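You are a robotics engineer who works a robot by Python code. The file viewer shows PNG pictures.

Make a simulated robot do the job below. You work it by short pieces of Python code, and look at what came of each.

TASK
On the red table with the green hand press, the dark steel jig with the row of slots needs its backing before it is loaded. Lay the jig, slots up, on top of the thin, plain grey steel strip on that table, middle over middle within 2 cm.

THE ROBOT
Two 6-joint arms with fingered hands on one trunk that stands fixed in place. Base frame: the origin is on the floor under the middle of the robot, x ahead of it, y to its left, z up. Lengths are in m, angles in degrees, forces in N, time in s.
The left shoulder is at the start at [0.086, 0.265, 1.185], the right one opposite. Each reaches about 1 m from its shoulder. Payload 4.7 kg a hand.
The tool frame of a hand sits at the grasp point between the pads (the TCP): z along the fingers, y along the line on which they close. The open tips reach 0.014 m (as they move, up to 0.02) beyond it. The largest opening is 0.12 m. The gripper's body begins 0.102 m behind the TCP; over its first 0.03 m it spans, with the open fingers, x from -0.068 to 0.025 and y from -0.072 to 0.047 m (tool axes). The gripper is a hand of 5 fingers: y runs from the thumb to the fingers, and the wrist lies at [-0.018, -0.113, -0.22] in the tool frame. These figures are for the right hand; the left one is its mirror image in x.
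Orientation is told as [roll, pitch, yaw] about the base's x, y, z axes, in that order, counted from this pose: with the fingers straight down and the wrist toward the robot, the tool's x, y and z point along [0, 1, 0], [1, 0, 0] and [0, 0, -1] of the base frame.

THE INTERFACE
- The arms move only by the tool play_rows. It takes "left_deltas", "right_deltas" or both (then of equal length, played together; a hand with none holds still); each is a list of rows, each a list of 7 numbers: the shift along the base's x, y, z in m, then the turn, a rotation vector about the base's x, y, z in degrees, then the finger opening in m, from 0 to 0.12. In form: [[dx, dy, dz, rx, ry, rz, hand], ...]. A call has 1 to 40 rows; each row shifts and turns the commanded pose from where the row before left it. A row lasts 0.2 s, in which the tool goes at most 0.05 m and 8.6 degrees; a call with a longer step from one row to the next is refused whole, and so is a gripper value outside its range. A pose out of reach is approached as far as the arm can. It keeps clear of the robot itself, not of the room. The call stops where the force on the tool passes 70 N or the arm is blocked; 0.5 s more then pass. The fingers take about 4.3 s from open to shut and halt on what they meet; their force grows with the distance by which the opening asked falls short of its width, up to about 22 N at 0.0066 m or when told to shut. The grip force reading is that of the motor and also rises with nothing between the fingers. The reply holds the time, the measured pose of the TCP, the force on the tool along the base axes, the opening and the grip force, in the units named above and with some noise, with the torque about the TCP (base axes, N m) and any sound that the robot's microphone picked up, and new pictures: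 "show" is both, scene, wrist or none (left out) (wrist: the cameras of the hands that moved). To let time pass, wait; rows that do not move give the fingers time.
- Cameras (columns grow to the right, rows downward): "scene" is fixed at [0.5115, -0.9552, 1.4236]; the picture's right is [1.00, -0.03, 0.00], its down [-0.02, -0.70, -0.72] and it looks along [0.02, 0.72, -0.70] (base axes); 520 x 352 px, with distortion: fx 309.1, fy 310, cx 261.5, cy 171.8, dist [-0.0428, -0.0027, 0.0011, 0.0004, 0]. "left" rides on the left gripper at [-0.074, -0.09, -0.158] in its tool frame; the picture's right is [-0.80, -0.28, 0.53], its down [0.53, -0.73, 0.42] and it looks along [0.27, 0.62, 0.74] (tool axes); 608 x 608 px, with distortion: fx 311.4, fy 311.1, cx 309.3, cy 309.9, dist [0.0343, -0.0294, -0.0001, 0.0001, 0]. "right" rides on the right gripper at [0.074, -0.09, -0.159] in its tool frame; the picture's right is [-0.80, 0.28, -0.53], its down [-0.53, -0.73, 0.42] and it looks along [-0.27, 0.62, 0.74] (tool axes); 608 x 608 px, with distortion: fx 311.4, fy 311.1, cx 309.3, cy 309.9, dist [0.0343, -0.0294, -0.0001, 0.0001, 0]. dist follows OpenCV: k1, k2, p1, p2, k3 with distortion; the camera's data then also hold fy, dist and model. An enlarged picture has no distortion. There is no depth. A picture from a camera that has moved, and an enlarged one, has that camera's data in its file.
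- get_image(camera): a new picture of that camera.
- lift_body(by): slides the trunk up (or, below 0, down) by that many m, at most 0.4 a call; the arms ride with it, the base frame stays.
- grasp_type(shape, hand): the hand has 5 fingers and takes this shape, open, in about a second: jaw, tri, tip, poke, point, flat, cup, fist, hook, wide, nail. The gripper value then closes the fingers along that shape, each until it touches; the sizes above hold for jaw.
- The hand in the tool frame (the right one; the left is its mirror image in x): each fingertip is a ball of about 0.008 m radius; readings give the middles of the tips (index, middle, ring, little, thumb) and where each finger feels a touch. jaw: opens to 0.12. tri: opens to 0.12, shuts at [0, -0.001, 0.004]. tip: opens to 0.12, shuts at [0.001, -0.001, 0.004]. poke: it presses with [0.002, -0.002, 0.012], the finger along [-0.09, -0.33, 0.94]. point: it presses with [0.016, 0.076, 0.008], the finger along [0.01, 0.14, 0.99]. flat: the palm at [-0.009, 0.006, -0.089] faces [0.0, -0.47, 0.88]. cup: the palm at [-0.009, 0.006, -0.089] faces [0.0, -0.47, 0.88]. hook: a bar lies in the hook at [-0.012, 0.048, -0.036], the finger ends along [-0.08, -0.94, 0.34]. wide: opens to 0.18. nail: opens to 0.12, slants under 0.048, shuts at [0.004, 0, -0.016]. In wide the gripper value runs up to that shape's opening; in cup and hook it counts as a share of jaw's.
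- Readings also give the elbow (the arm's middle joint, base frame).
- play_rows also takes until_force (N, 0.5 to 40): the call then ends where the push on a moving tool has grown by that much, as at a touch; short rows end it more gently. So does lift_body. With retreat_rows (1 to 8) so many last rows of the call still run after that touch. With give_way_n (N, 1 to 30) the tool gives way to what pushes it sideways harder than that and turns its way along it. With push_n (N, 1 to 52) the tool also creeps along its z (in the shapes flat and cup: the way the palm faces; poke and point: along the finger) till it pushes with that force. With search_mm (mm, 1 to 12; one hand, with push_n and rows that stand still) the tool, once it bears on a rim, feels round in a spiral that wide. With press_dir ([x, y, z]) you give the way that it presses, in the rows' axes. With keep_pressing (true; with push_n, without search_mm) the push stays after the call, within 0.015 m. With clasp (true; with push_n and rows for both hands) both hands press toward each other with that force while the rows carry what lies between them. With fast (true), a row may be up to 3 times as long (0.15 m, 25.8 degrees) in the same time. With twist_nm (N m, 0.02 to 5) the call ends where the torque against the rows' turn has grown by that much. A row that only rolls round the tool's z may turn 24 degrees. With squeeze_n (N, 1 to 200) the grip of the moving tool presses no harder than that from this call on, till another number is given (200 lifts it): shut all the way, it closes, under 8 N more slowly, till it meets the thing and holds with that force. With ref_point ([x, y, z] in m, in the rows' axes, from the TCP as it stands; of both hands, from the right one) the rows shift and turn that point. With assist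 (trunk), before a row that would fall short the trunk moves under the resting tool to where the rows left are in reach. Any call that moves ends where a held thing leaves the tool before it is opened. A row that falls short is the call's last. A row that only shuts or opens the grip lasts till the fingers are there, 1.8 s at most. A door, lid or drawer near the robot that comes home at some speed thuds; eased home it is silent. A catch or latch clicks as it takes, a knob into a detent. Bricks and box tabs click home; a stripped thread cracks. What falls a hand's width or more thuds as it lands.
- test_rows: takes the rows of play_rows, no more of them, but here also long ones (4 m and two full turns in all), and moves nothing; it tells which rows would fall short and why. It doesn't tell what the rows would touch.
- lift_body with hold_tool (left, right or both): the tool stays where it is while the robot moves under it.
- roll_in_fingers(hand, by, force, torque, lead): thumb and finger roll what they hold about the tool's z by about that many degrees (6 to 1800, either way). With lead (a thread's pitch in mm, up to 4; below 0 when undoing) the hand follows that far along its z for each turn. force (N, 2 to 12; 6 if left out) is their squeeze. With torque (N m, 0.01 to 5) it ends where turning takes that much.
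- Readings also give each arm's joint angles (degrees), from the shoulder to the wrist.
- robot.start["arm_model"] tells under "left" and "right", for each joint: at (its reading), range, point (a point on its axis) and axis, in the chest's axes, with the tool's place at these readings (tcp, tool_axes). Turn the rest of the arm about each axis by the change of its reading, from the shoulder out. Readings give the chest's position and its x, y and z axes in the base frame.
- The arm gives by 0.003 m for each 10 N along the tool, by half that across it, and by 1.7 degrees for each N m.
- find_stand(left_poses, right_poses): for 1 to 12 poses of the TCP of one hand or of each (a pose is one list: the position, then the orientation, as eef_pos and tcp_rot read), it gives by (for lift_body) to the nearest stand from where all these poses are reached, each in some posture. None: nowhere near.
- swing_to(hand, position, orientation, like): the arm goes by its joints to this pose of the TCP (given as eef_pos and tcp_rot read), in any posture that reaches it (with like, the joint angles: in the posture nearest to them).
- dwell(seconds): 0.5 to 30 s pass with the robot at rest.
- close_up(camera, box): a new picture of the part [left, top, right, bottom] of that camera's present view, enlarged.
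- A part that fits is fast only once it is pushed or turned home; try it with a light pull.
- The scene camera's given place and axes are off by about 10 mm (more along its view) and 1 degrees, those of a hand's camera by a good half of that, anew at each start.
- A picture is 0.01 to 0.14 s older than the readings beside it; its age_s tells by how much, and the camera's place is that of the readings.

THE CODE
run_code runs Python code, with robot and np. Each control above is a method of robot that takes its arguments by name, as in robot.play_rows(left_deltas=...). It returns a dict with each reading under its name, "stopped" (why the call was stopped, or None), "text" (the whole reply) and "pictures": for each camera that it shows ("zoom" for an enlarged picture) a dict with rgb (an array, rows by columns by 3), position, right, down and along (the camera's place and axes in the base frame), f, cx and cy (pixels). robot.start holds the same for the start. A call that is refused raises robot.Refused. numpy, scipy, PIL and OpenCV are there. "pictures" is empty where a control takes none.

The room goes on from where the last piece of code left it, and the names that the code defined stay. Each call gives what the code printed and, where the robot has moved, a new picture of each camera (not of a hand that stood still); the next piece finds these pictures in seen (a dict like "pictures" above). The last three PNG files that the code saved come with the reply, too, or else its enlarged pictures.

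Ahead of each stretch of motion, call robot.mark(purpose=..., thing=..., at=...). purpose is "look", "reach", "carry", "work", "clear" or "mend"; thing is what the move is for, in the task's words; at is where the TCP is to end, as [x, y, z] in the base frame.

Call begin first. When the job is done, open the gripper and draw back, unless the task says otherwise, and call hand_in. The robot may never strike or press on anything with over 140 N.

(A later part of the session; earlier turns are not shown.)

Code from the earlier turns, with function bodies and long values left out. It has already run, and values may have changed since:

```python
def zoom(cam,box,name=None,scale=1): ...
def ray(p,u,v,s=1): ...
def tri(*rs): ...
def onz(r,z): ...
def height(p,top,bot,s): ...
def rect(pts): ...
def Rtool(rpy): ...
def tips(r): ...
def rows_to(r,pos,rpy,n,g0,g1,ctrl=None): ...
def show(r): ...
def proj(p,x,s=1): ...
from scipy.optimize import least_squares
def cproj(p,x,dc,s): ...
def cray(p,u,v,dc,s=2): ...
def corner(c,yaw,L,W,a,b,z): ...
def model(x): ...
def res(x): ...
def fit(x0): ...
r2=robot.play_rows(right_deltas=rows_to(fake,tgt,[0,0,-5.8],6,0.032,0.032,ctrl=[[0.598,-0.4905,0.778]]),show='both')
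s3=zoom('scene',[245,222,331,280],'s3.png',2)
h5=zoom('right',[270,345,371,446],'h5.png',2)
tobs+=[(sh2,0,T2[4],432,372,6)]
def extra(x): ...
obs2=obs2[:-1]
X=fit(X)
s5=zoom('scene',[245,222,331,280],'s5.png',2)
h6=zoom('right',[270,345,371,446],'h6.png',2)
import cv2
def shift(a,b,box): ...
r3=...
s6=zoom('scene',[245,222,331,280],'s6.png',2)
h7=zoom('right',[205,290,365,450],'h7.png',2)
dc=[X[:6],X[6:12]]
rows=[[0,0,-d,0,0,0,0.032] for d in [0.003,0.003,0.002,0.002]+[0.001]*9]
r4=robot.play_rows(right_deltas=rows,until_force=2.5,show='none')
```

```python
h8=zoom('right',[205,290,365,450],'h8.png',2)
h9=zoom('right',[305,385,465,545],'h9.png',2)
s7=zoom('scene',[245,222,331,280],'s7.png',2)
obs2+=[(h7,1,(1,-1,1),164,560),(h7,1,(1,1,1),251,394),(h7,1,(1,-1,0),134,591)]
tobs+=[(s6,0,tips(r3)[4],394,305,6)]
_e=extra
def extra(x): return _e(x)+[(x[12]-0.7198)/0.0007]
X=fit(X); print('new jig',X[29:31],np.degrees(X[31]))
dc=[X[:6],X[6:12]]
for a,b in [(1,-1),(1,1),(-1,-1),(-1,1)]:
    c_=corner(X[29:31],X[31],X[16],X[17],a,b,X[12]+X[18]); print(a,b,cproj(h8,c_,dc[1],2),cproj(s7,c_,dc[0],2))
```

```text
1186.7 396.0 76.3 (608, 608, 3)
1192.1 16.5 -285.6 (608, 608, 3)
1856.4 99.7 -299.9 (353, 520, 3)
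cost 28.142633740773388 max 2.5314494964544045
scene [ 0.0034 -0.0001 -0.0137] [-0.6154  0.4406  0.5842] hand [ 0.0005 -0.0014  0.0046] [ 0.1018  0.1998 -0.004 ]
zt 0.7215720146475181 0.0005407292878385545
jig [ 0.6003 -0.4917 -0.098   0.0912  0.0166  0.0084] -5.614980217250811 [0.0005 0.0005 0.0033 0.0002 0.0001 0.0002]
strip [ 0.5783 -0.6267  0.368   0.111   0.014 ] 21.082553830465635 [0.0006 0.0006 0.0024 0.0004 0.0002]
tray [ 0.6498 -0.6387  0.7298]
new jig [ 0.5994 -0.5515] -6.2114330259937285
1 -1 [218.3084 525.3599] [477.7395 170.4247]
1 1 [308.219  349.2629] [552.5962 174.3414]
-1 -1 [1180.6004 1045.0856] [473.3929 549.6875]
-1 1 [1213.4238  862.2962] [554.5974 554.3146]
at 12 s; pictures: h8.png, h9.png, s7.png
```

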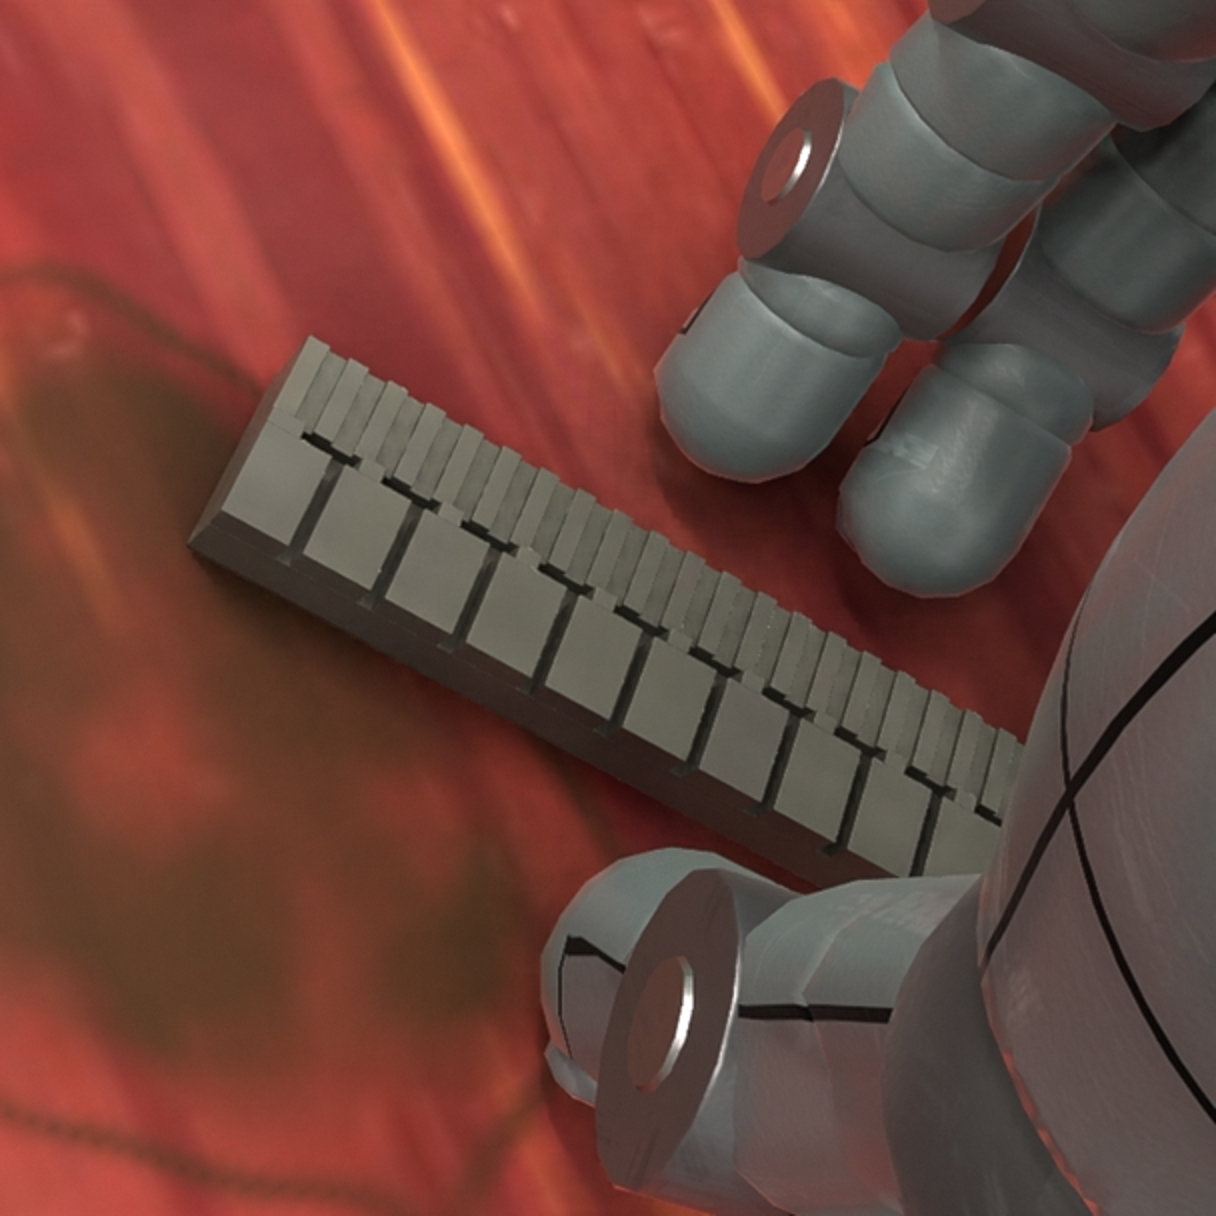

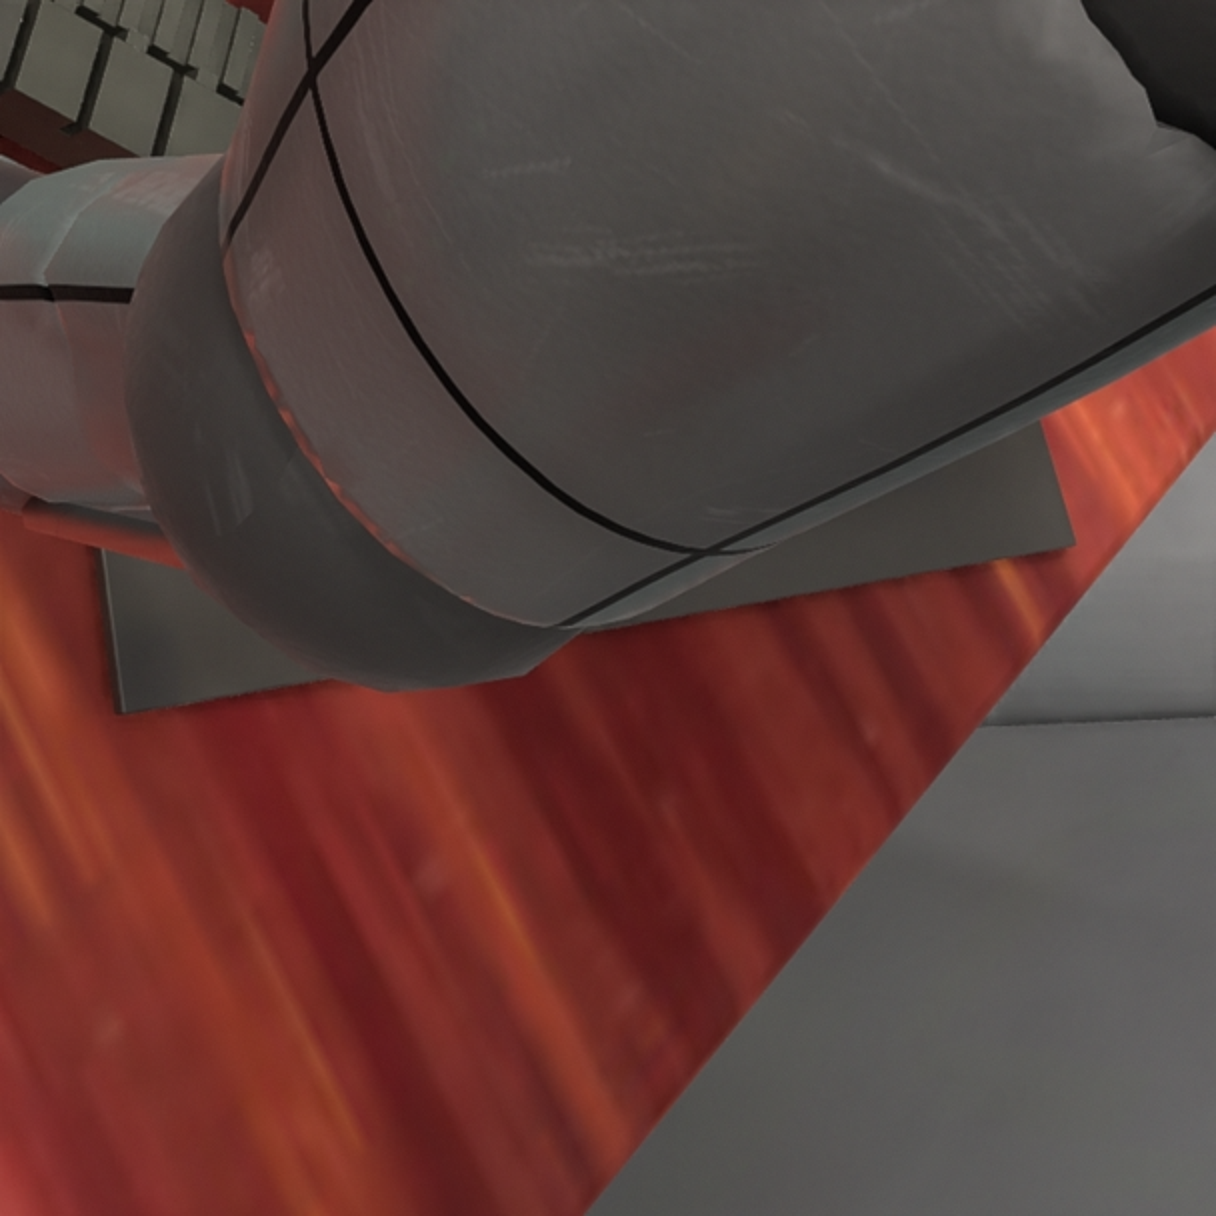

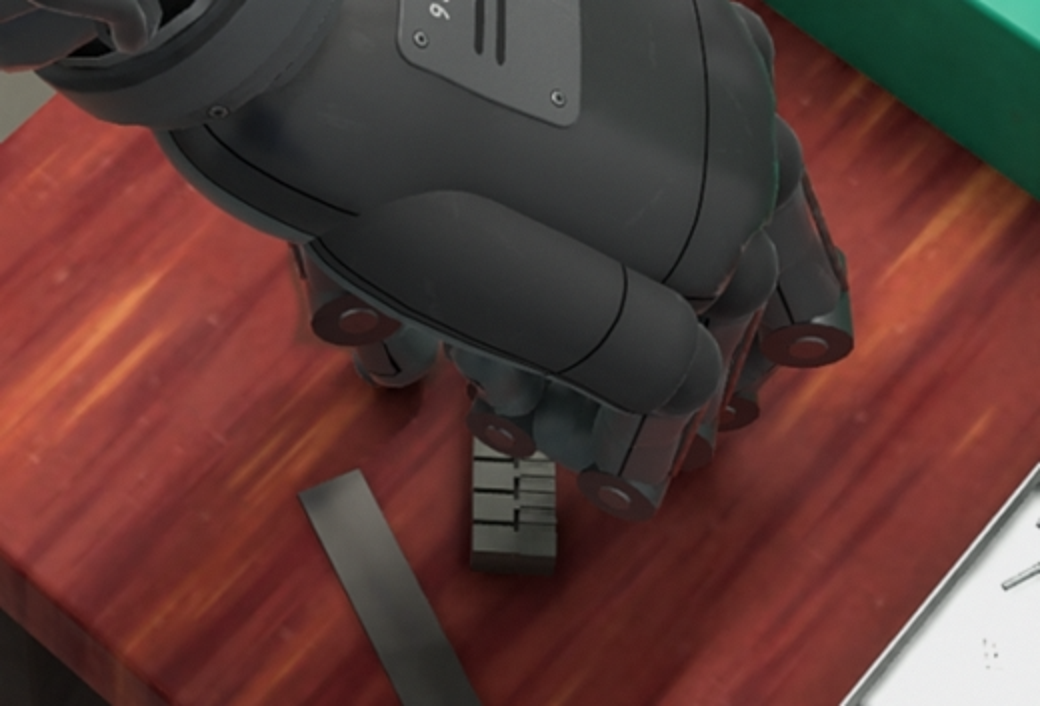

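```python
r5=robot.play_rows(right_deltas=[[0,0,0,0,0,0,0.0]]*3,squeeze_n=10,show='none')
show(r5)
h10=zoom('right',[205,290,365,450],'h10.png',2)
s8=zoom('scene',[245,222,331,280],'s8.png',2)
```

```text
t: 13.8
right_eef_pos: [0.5981, -0.5506, 0.7392]
right_tcp_rot: [2.0, 0.2, -6.4]
right_force: [-1.4, -0.9, 9.1]
right_mean force: [-0.08, -0.26, 4.1]
right_ft_torque: [0.01, 0.04, 0.01]
right_grip_width: 0.0092
right_grasp_force: 5.0
right_shape: tri
right_fingertips: [[0.0095, 0.0077, 0.0042], [-0.0112, 0.0113, 0.0029], [-0.0303, -0.007, -0.0735], [-0.0434, -0.008, -0.0811], [0.0002, -0.009, 0.0019]]
right_touch: [[0.0089, 0.0065, 0.0105], [-0.0108, 0.0067, 0.0099], -, -, [-0.0011, -0.0095, 0.0097]]
right_joint angles: [8.5, 48.9, 0.0, 97.8, 42.2, -67.0, 16.4]
right_elbow: [0.1567, -0.5857, 0.9075]
right joints allow a turn about the tool's z of: [80.0, -120.0]
trunk travel left (down, up): [-0.655, 0.285]
chest position: [0.0041, -0.0005, 1.1789]
chest axes: [[1.0, 0.0, -0.0031], [0.0, 1.0, 0.0004], [0.0031, -0.0004, 1.0]]
stopped None
[[ 0.6068 -0.5419  0.7353]
 [ 0.6081 -0.5629  0.7359]
 [ 0.5877 -0.5825  0.8116]
 [ 0.5853 -0.5957  0.8188]
 [ 0.5892 -0.5493  0.7373]]
1186.7 396.0 76.3 (608, 608, 3)
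1856.4 99.7 -299.9 (353, 520, 3)
at 14 s; pictures: scene, right, h10.png, s8.png
```

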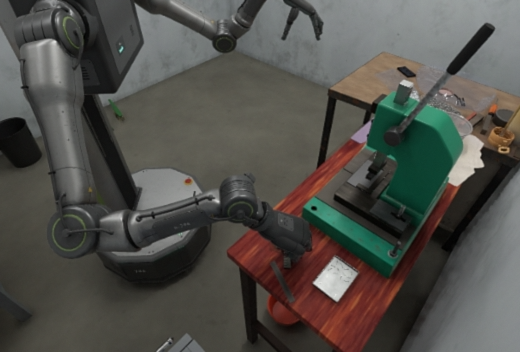

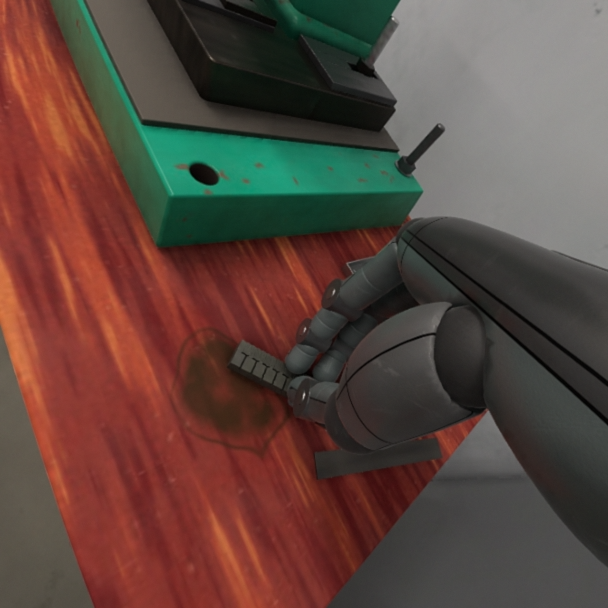

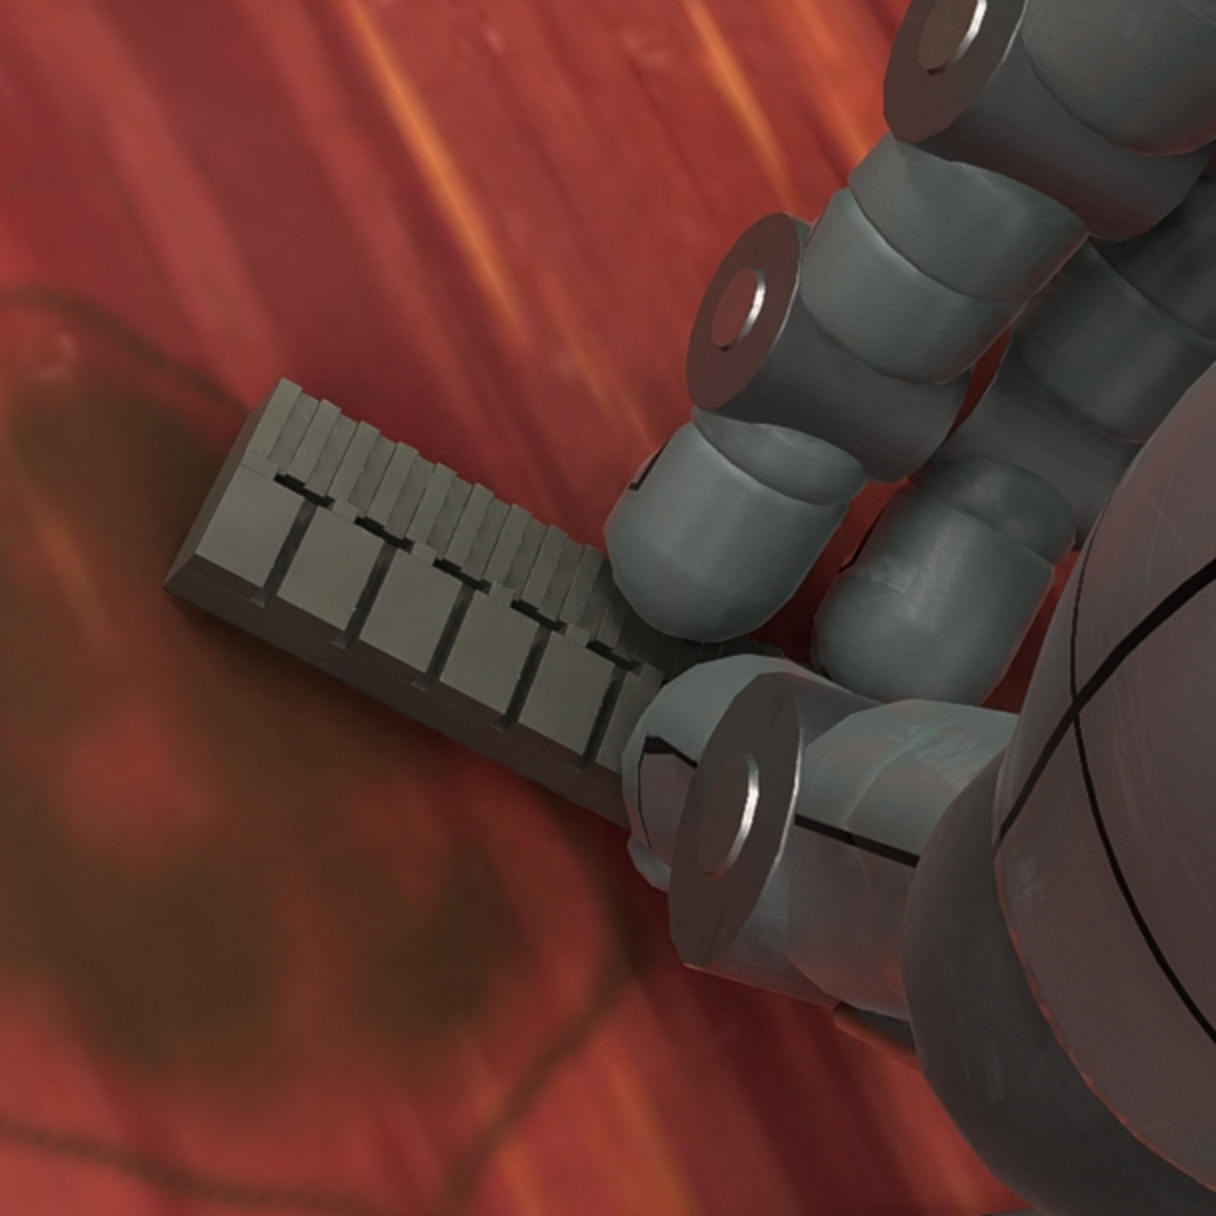

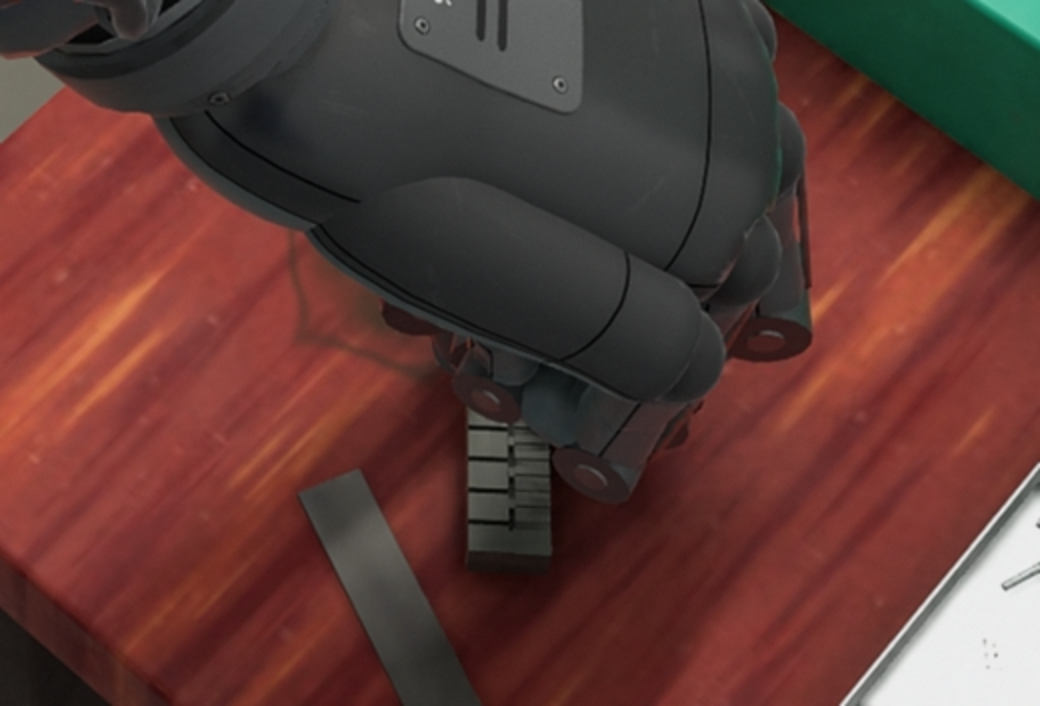

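```python
robot.mark(purpose='mend',thing='dark steel jig',at=[0.598,-0.554,0.755])
r6=robot.play_rows(right_deltas=[[0,0,0.005,0,0,0,0.012],[0,0,0.006,-0.5,0,0,0.018],[0,-0.0015,0.006,-0.8,0,0,0.024],[0,-0.0015,0.004,-0.6,0,0,0.028]],show='none')
print(r6['right_eef_pos'],r6['right_force'],r6['stopped'])
if r6['right_eef_pos'][2]>0.751:
    r6=robot.grasp_type(shape='nail',hand='right')
    show(r6)
```

```text
[0.5996, -0.5543, 0.7555] [-0.2, -1.2, 0.3] None
t: 16.0
right_eef_pos: [0.5996, -0.5543, 0.7555]
right_tcp_rot: [0.0, 0.0, -6.4]
right_force: [-0.8, -0.2, 0.3]
right_ft_torque: [0.02, 0.01, 0.01]
right_grip_width: 0.115
right_grasp_force: 0.1
right_shape: nail
right_fingertips: [[0.001, 0.0679, 0.0049], [-0.0103, -0.0047, -0.0515], [-0.0285, -0.0079, -0.0663], [-0.0421, -0.0103, -0.0731], [0.0002, -0.0685, 0.0033]]
right_joint angles: [8.9, 50.2, 0.0, 100.1, 40.9, -69.2, 17.7]
right_elbow: [0.1604, -0.5919, 0.9114]
trunk travel left (down, up): [-0.655, 0.285]
chest position: [0.0051, -0.0013, 1.1771]
chest axes: [[1.0, 0.0, -0.004], [0.0, 1.0, 0.0012], [0.004, -0.0012, 1.0]]
stopped None
[[ 0.6672 -0.5609  0.7506]
 [ 0.5938 -0.564   0.807 ]
 [ 0.5886 -0.5817  0.8218]
 [ 0.5847 -0.595   0.8286]
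 [ 0.5315 -0.5465  0.7522]]
at 16 s; pictures: scene, right
```

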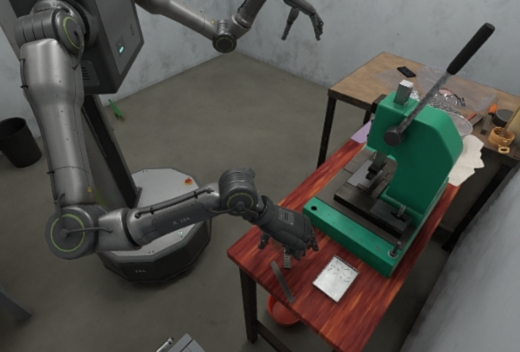

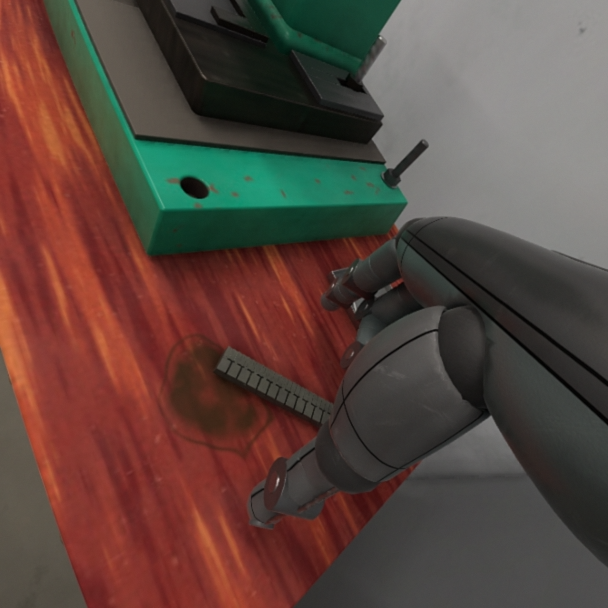

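```python
robot.mark(purpose='reach',thing='dark steel jig',at=[0.598,-0.554,0.722])
r7=robot.play_rows(right_deltas=rows_to(r6,[0.5985,-0.5543,0.745],[0,0,-6.4],15,0.11,0.028)+[[0,0,0,0,0,0,0.028]],show='none')
show(r7)
h11=zoom('right',[205,290,365,450],'h11.png',2)
s9=zoom('scene',[245,222,331,280],'s9.png',2)
```

```text
t: 24.1
right_eef_pos: [0.5967, -0.554, 0.7435]
right_tcp_rot: [0.0, 0.0, -6.4]
right_force: [0.3, -0.2, -0.5]
right_ft_torque: [0.03, -0.03, 0.01]
right_grip_width: 0.0288
right_grasp_force: 0.0
right_shape: nail
right_fingertips: [[0.003, 0.0222, -0.015], [-0.0099, -0.0053, -0.0553], [-0.0298, -0.0097, -0.0658], [-0.0421, -0.0106, -0.0738], [0.001, -0.0246, -0.0158]]
right_joint angles: [8.3, 49.3, 0.0, 99.5, 40.3, -68.2, 17.1]
right_elbow: [0.1578, -0.5876, 0.9103]
right joints allow a turn about the tool's z of: [80.0, -110.0]
trunk travel left (down, up): [-0.655, 0.285]
chest position: [0.0051, -0.0013, 1.1771]
chest axes: [[1.0, 0.0, -0.004], [0.0, 1.0, 0.0012], [0.004, -0.0012, 1.0]]
stopped None
[[ 0.6191 -0.5535  0.7585]
 [ 0.5903 -0.5632  0.7988]
 [ 0.5837 -0.5825  0.8093]
 [ 0.5815 -0.5947  0.8173]
 [ 0.5724 -0.5503  0.7593]]
1186.7 396.0 76.3 (608, 608, 3)
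1856.4 99.7 -299.9 (353, 520, 3)
at 24 s; pictures: scene, right, h11.png, s9.png
```

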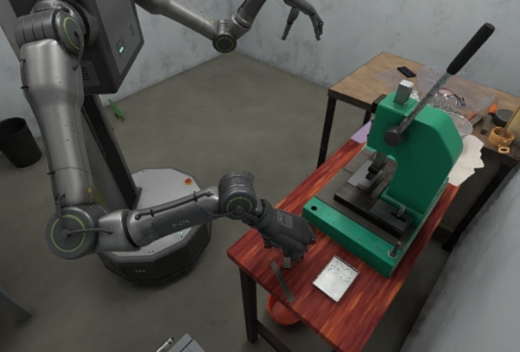

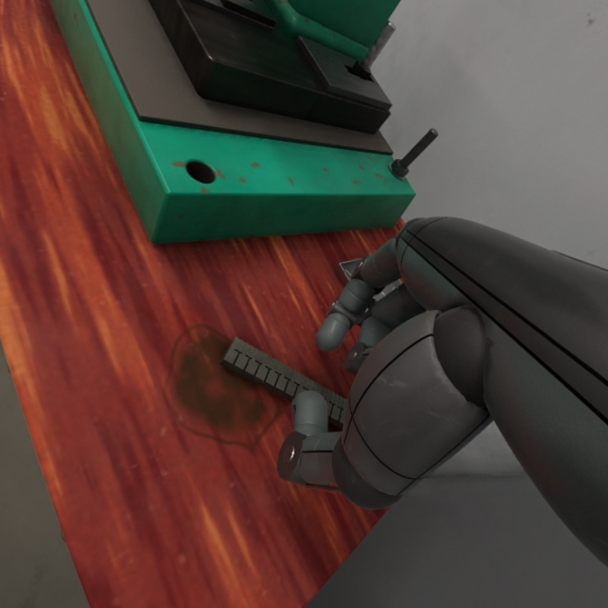

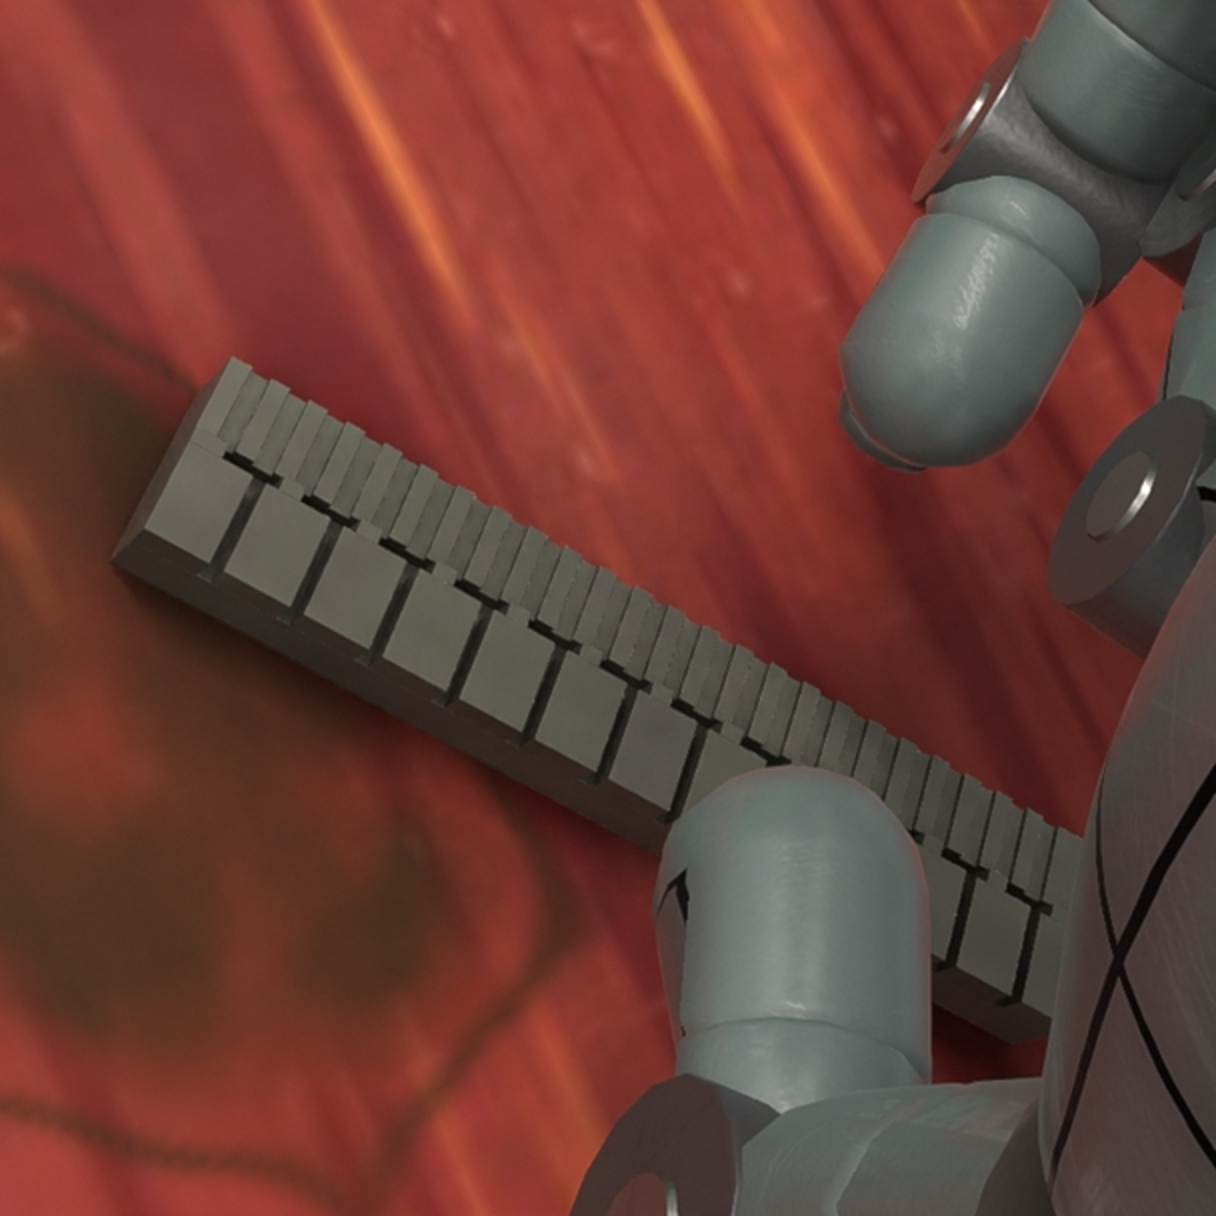

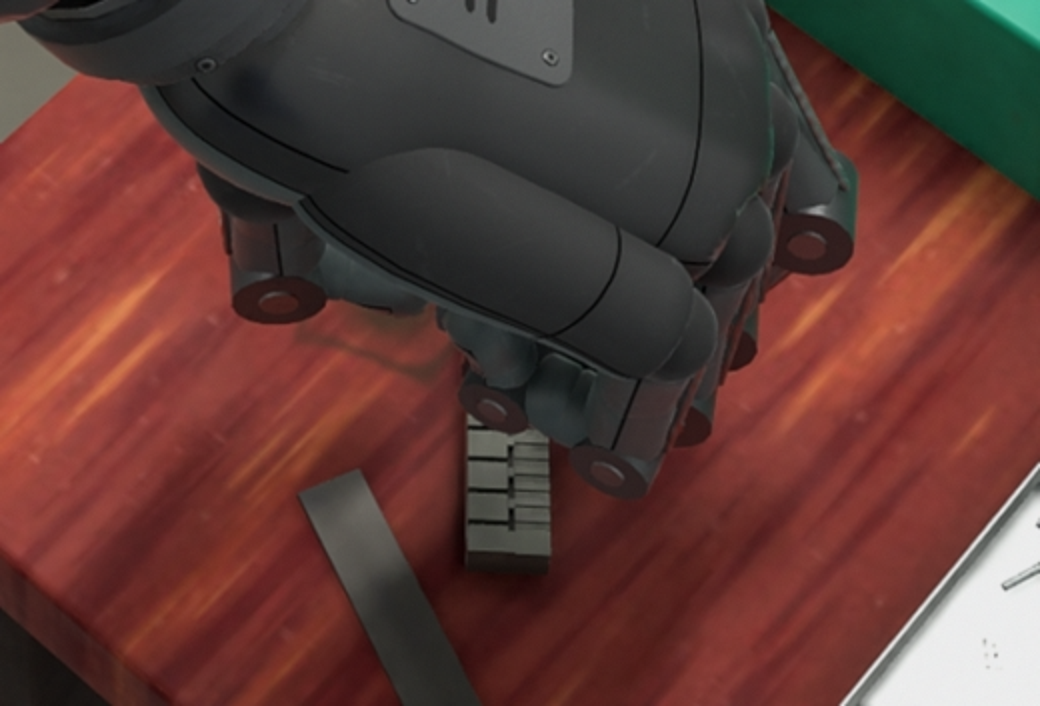

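```python
dc=[X[:6],X[6:12]]
def fitjig(ob,z0,q0):
    f=least_squares(lambda q:np.concatenate([(cproj(p,corner(q[:2],q[2],X[16],X[17],a,b,z0+t*X[18]),dc[c],2)-[u,v])/(2 if c==0 else 4) for p,c,(a,b,t),u,v in ob]),q0,x_scale=0.01)
    return f.x[:2],np.degrees(f.x[2]),np.abs(f.fun).max()
jc,jy,e=fitjig([(h11,1,(1,-1,1),143,529),(h11,1,(1,1,1),235,356),(h11,1,(1,-1,0),111,561),(h11,1,(-1,-1,0),1012,1045),(s9,0,(-1,-1,1),467,550),(s9,0,(-1,1,1),551,555)],X[12],[0.598,-0.55,-0.1])
print(jc,jy,e)
assert np.linalg.norm(jc-[0.5985,-0.5515])<0.003
g=np.r_[jc,0.7205]-Rtool([0,0,jy])@np.array([0.003,-0.0003,0])
print(g)
robot.mark(purpose='reach',thing='dark steel jig',at=[float(g[0]),float(g[1]),0.716])
r8=robot.play_rows(right_deltas=rows_to(r7,g,[0,0,jy],6,0.028,0.028),until_force=3,show='none')
print(r8['right_eef_pos'],r8['right_force'],r8['stopped'])
r8=robot.play_rows(right_deltas=[[0,0,0,0,0,0,0.028]]*5,push_n=3,show='none')
show(r8)
h12=zoom('right',[235,280,395,440],'h12.png',2)
s10=zoom('scene',[245,222,331,280],'s10.png',2)
```

```text
[ 0.5982 -0.5506] -5.621024258059562 2.7569929735492167
[ 0.5982 -0.5536  0.7205]
[0.598, -0.5524, 0.7216] [-0.7, -0.2, 0.1] None
t: 27.1
right_eef_pos: [0.5989, -0.5522, 0.7155]
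right_tcp_rot: [0.0, 0.1, -5.6]
right_force: [-0.2, 0.0, 0.0]
right_mean force: [-0.09, -0.19, -0.13]
right_ft_torque: [-0.03, 0.04, 0.01]
right_grip_width: 0.028
right_grasp_force: 0.1
right_shape: nail
right_fingertips: [[0.0038, 0.0233, -0.0146], [-0.0099, -0.0053, -0.0553], [-0.0298, -0.0097, -0.0658], [-0.0421, -0.0106, -0.0738], [0.0027, -0.0244, -0.0167]]
right_joint angles: [8.0, 46.7, 0.0, 96.2, 39.5, -65.6, 13.4]
right_elbow: [0.1583, -0.5736, 0.8944]
right joints allow a turn about the tool's z of: [90.0, -120.0]
trunk travel left (down, up): [-0.655, 0.285]
chest position: [0.0051, -0.0013, 1.1771]
chest axes: [[1.0, 0.0, -0.004], [0.0, 1.0, 0.0012], [0.004, -0.0012, 1.0]]
stopped None
[[ 0.6225 -0.5507  0.7301]
 [ 0.5928 -0.5615  0.7708]
 [ 0.5865 -0.5809  0.7813]
 [ 0.5844 -0.5931  0.7893]
 [ 0.5749 -0.5471  0.7322]]
1186.1 282.2 114.1 (608, 608, 3)
1856.4 99.7 -299.9 (353, 520, 3)
at 27 s; pictures: scene, right, h12.png, s10.png
```

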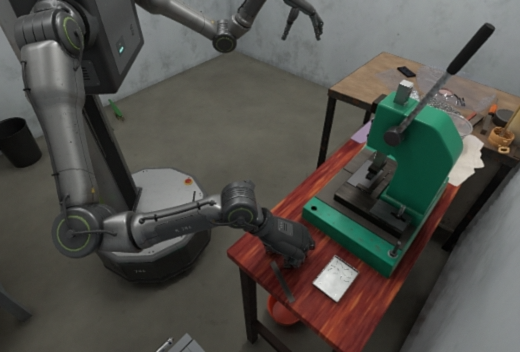

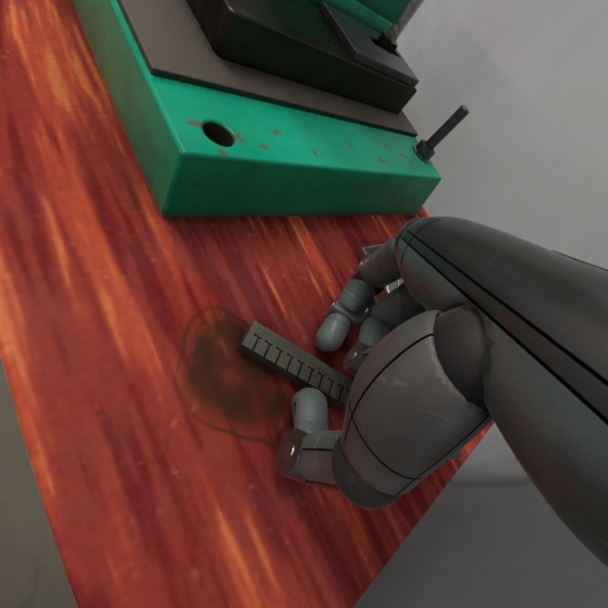

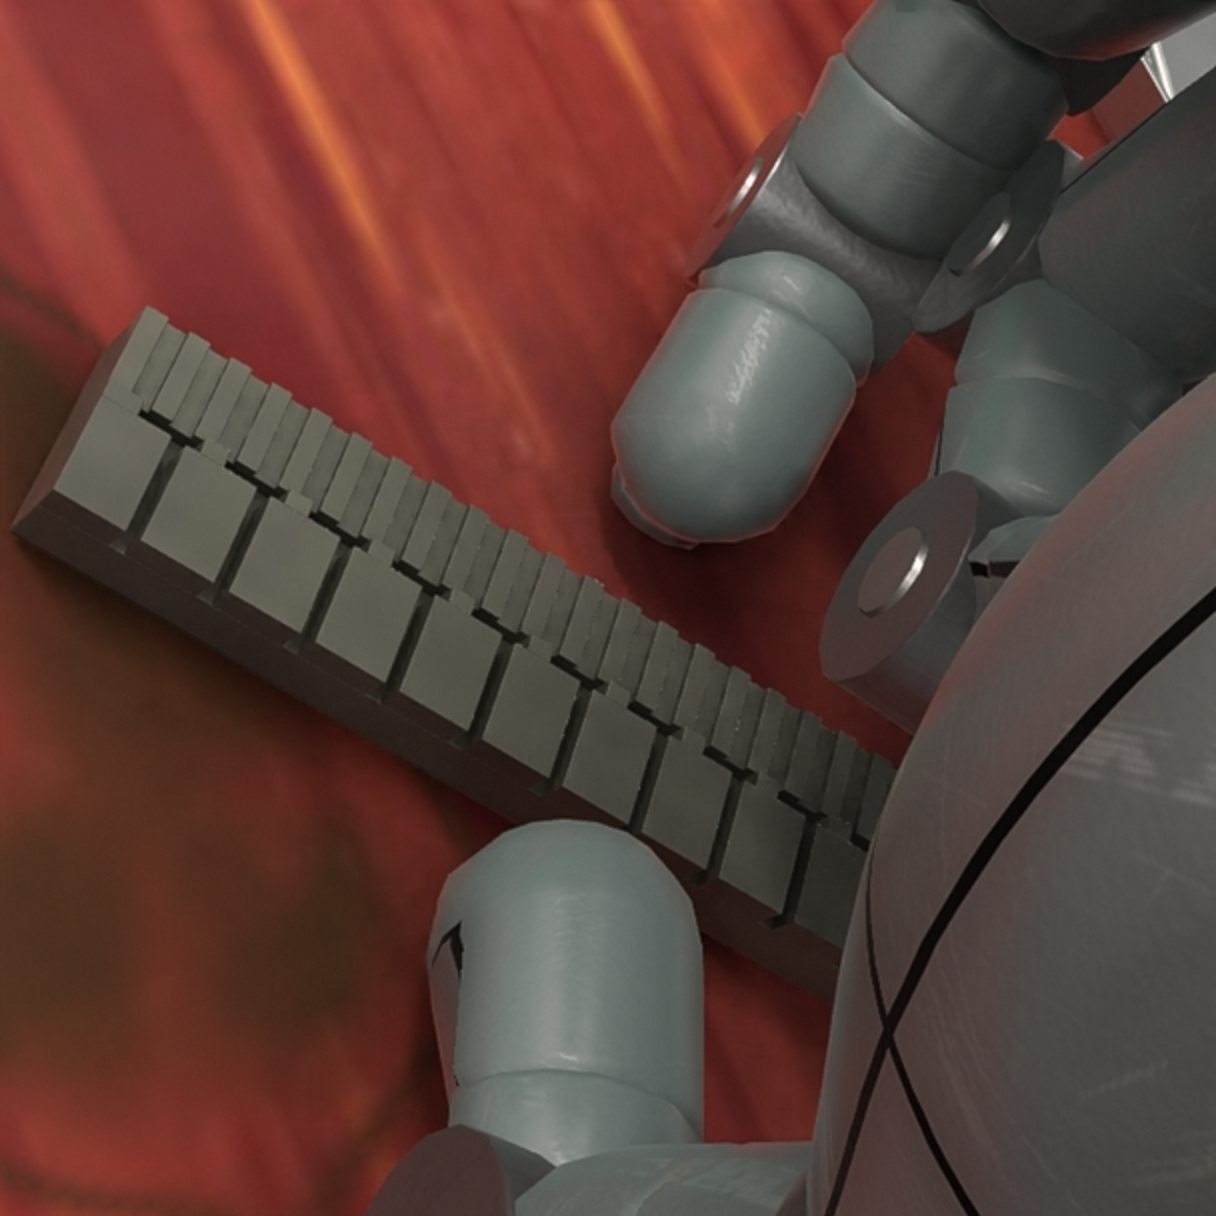

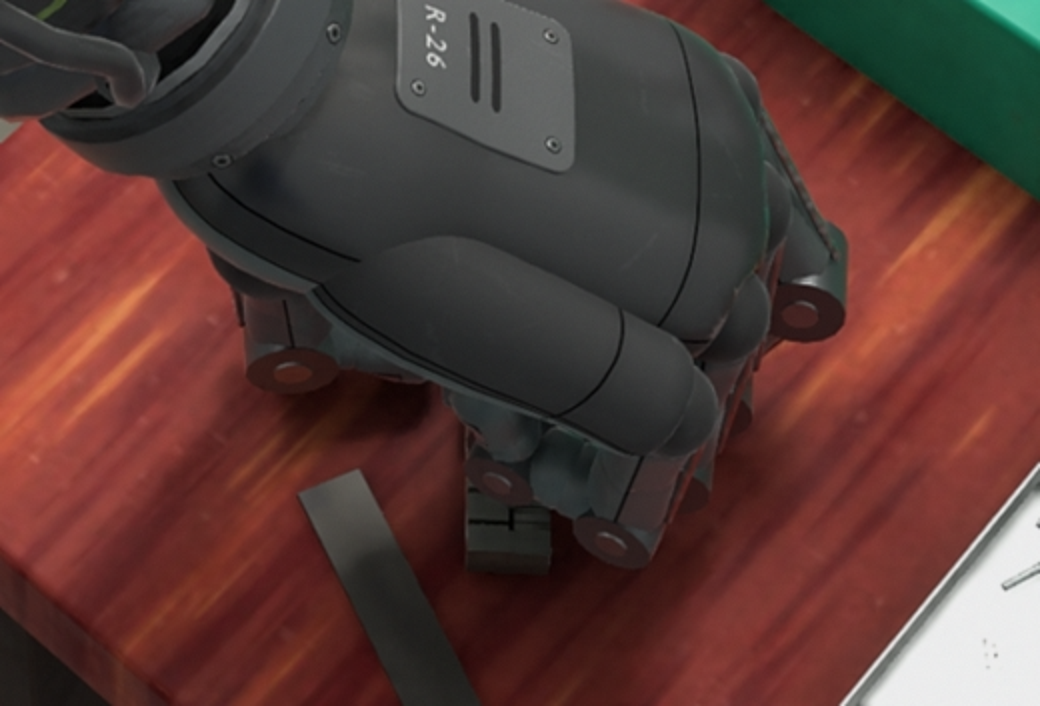

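```python
r9=robot.play_rows(right_deltas=[[-0.0003,-0.0017,0,0,0,0,0.028]]+[[0,0,0,0,0,0,0.028]]*6,push_n=3,show='none')
show(r9)
```

```text
t: 28.6
right_eef_pos: [0.5979, -0.555, 0.7131]
right_tcp_rot: [0.1, 0.0, -5.6]
right_force: [0.2, -0.5, 2.9]
right_mean force: [0.34, -0.62, 2.68]
right_ft_torque: [0.04, -0.06, -0.03]
right_grip_width: 0.0282
right_grasp_force: 0.0
right_shape: nail
right_fingertips: [[0.0035, 0.0219, -0.0152], [-0.0099, -0.0053, -0.0553], [-0.0298, -0.0097, -0.0658], [-0.0421, -0.0106, -0.0738], [0.0032, -0.0229, -0.0165]]
right_touch: [[0.0057, 0.0175, -0.0063], -, -, -, -]
right_joint angles: [7.8, 46.6, 0.0, 95.7, 39.6, -64.9, 13.1]
right_elbow: [0.1572, -0.5757, 0.8921]
right joints allow a turn about the tool's z of: [90.0, -120.0]
trunk travel left (down, up): [-0.655, 0.285]
chest position: [0.0048, -0.0011, 1.1771]
chest axes: [[1.0, 0.0, -0.0037], [0.0, 1.0, 0.001], [0.0037, -0.001, 1.0]]
stopped None
[[ 0.62   -0.5537  0.7283]
 [ 0.5916 -0.5644  0.7684]
 [ 0.5853 -0.5838  0.7788]
 [ 0.5832 -0.596   0.7868]
 [ 0.5754 -0.5496  0.7296]]
at 29 s; pictures: scene
```

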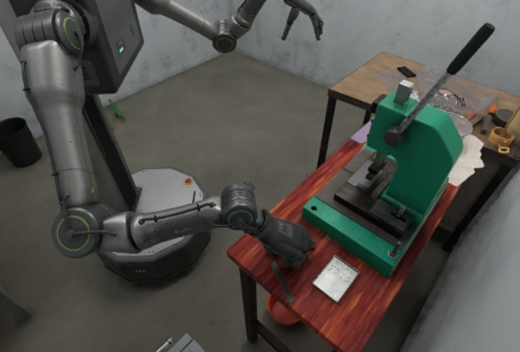

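```python
r10=robot.play_rows(right_deltas=[[0,0,0,0,0,0,0.0]]*4,push_n=3,squeeze_n=6,show='none')
show(r10)
h13=zoom('right',[225,275,395,445],'h13.png',2)
s11=zoom('scene',[245,222,331,280],'s11.png',2)
```

```text
t: 31.2
right_eef_pos: [0.5982, -0.5545, 0.7125]
right_tcp_rot: [0.1, 0.0, -5.6]
right_force: [0.7, -1.0, 2.8]
right_mean force: [-0.1, -1.05, 3.6]
right_ft_torque: [0.04, -0.02, 0.0]
right_grip_width: 0.0128
right_grasp_force: 6.2
right_shape: nail
right_fingertips: [[0.0037, 0.012, -0.0161], [-0.011, -0.0022, -0.0704], [-0.0291, -0.0057, -0.0773], [-0.0436, -0.0068, -0.0833], [0.0031, -0.0187, -0.0168]]
right_touch: [[0.0037, 0.0079, -0.0117], -, -, -, [0.0024, -0.011, -0.0163]]
right_joint angles: [7.8, 46.6, 0.0, 95.7, 39.6, -64.9, 13.0]
right_elbow: [0.1559, -0.5768, 0.8952]
right joints allow a turn about the tool's z of: [90.0, -120.0]
trunk travel left (down, up): [-0.655, 0.285]
chest position: [0.0048, -0.0012, 1.1771]
chest axes: [[1.0, 0.0, -0.0037], [0.0, 1.0, 0.0011], [0.0037, -0.0011, 1.0]]
stopped None
[[ 0.6105 -0.552   0.7286]
 [ 0.5949 -0.5654  0.7829]
 [ 0.5897 -0.583   0.7897]
 [ 0.5872 -0.5974  0.7957]
 [ 0.5799 -0.5496  0.7293]]
1117.2 301.5 125.3 (608, 608, 3)
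1856.4 99.7 -299.9 (353, 520, 3)
at 31 s; pictures: scene, right, h13.png, s11.png
```

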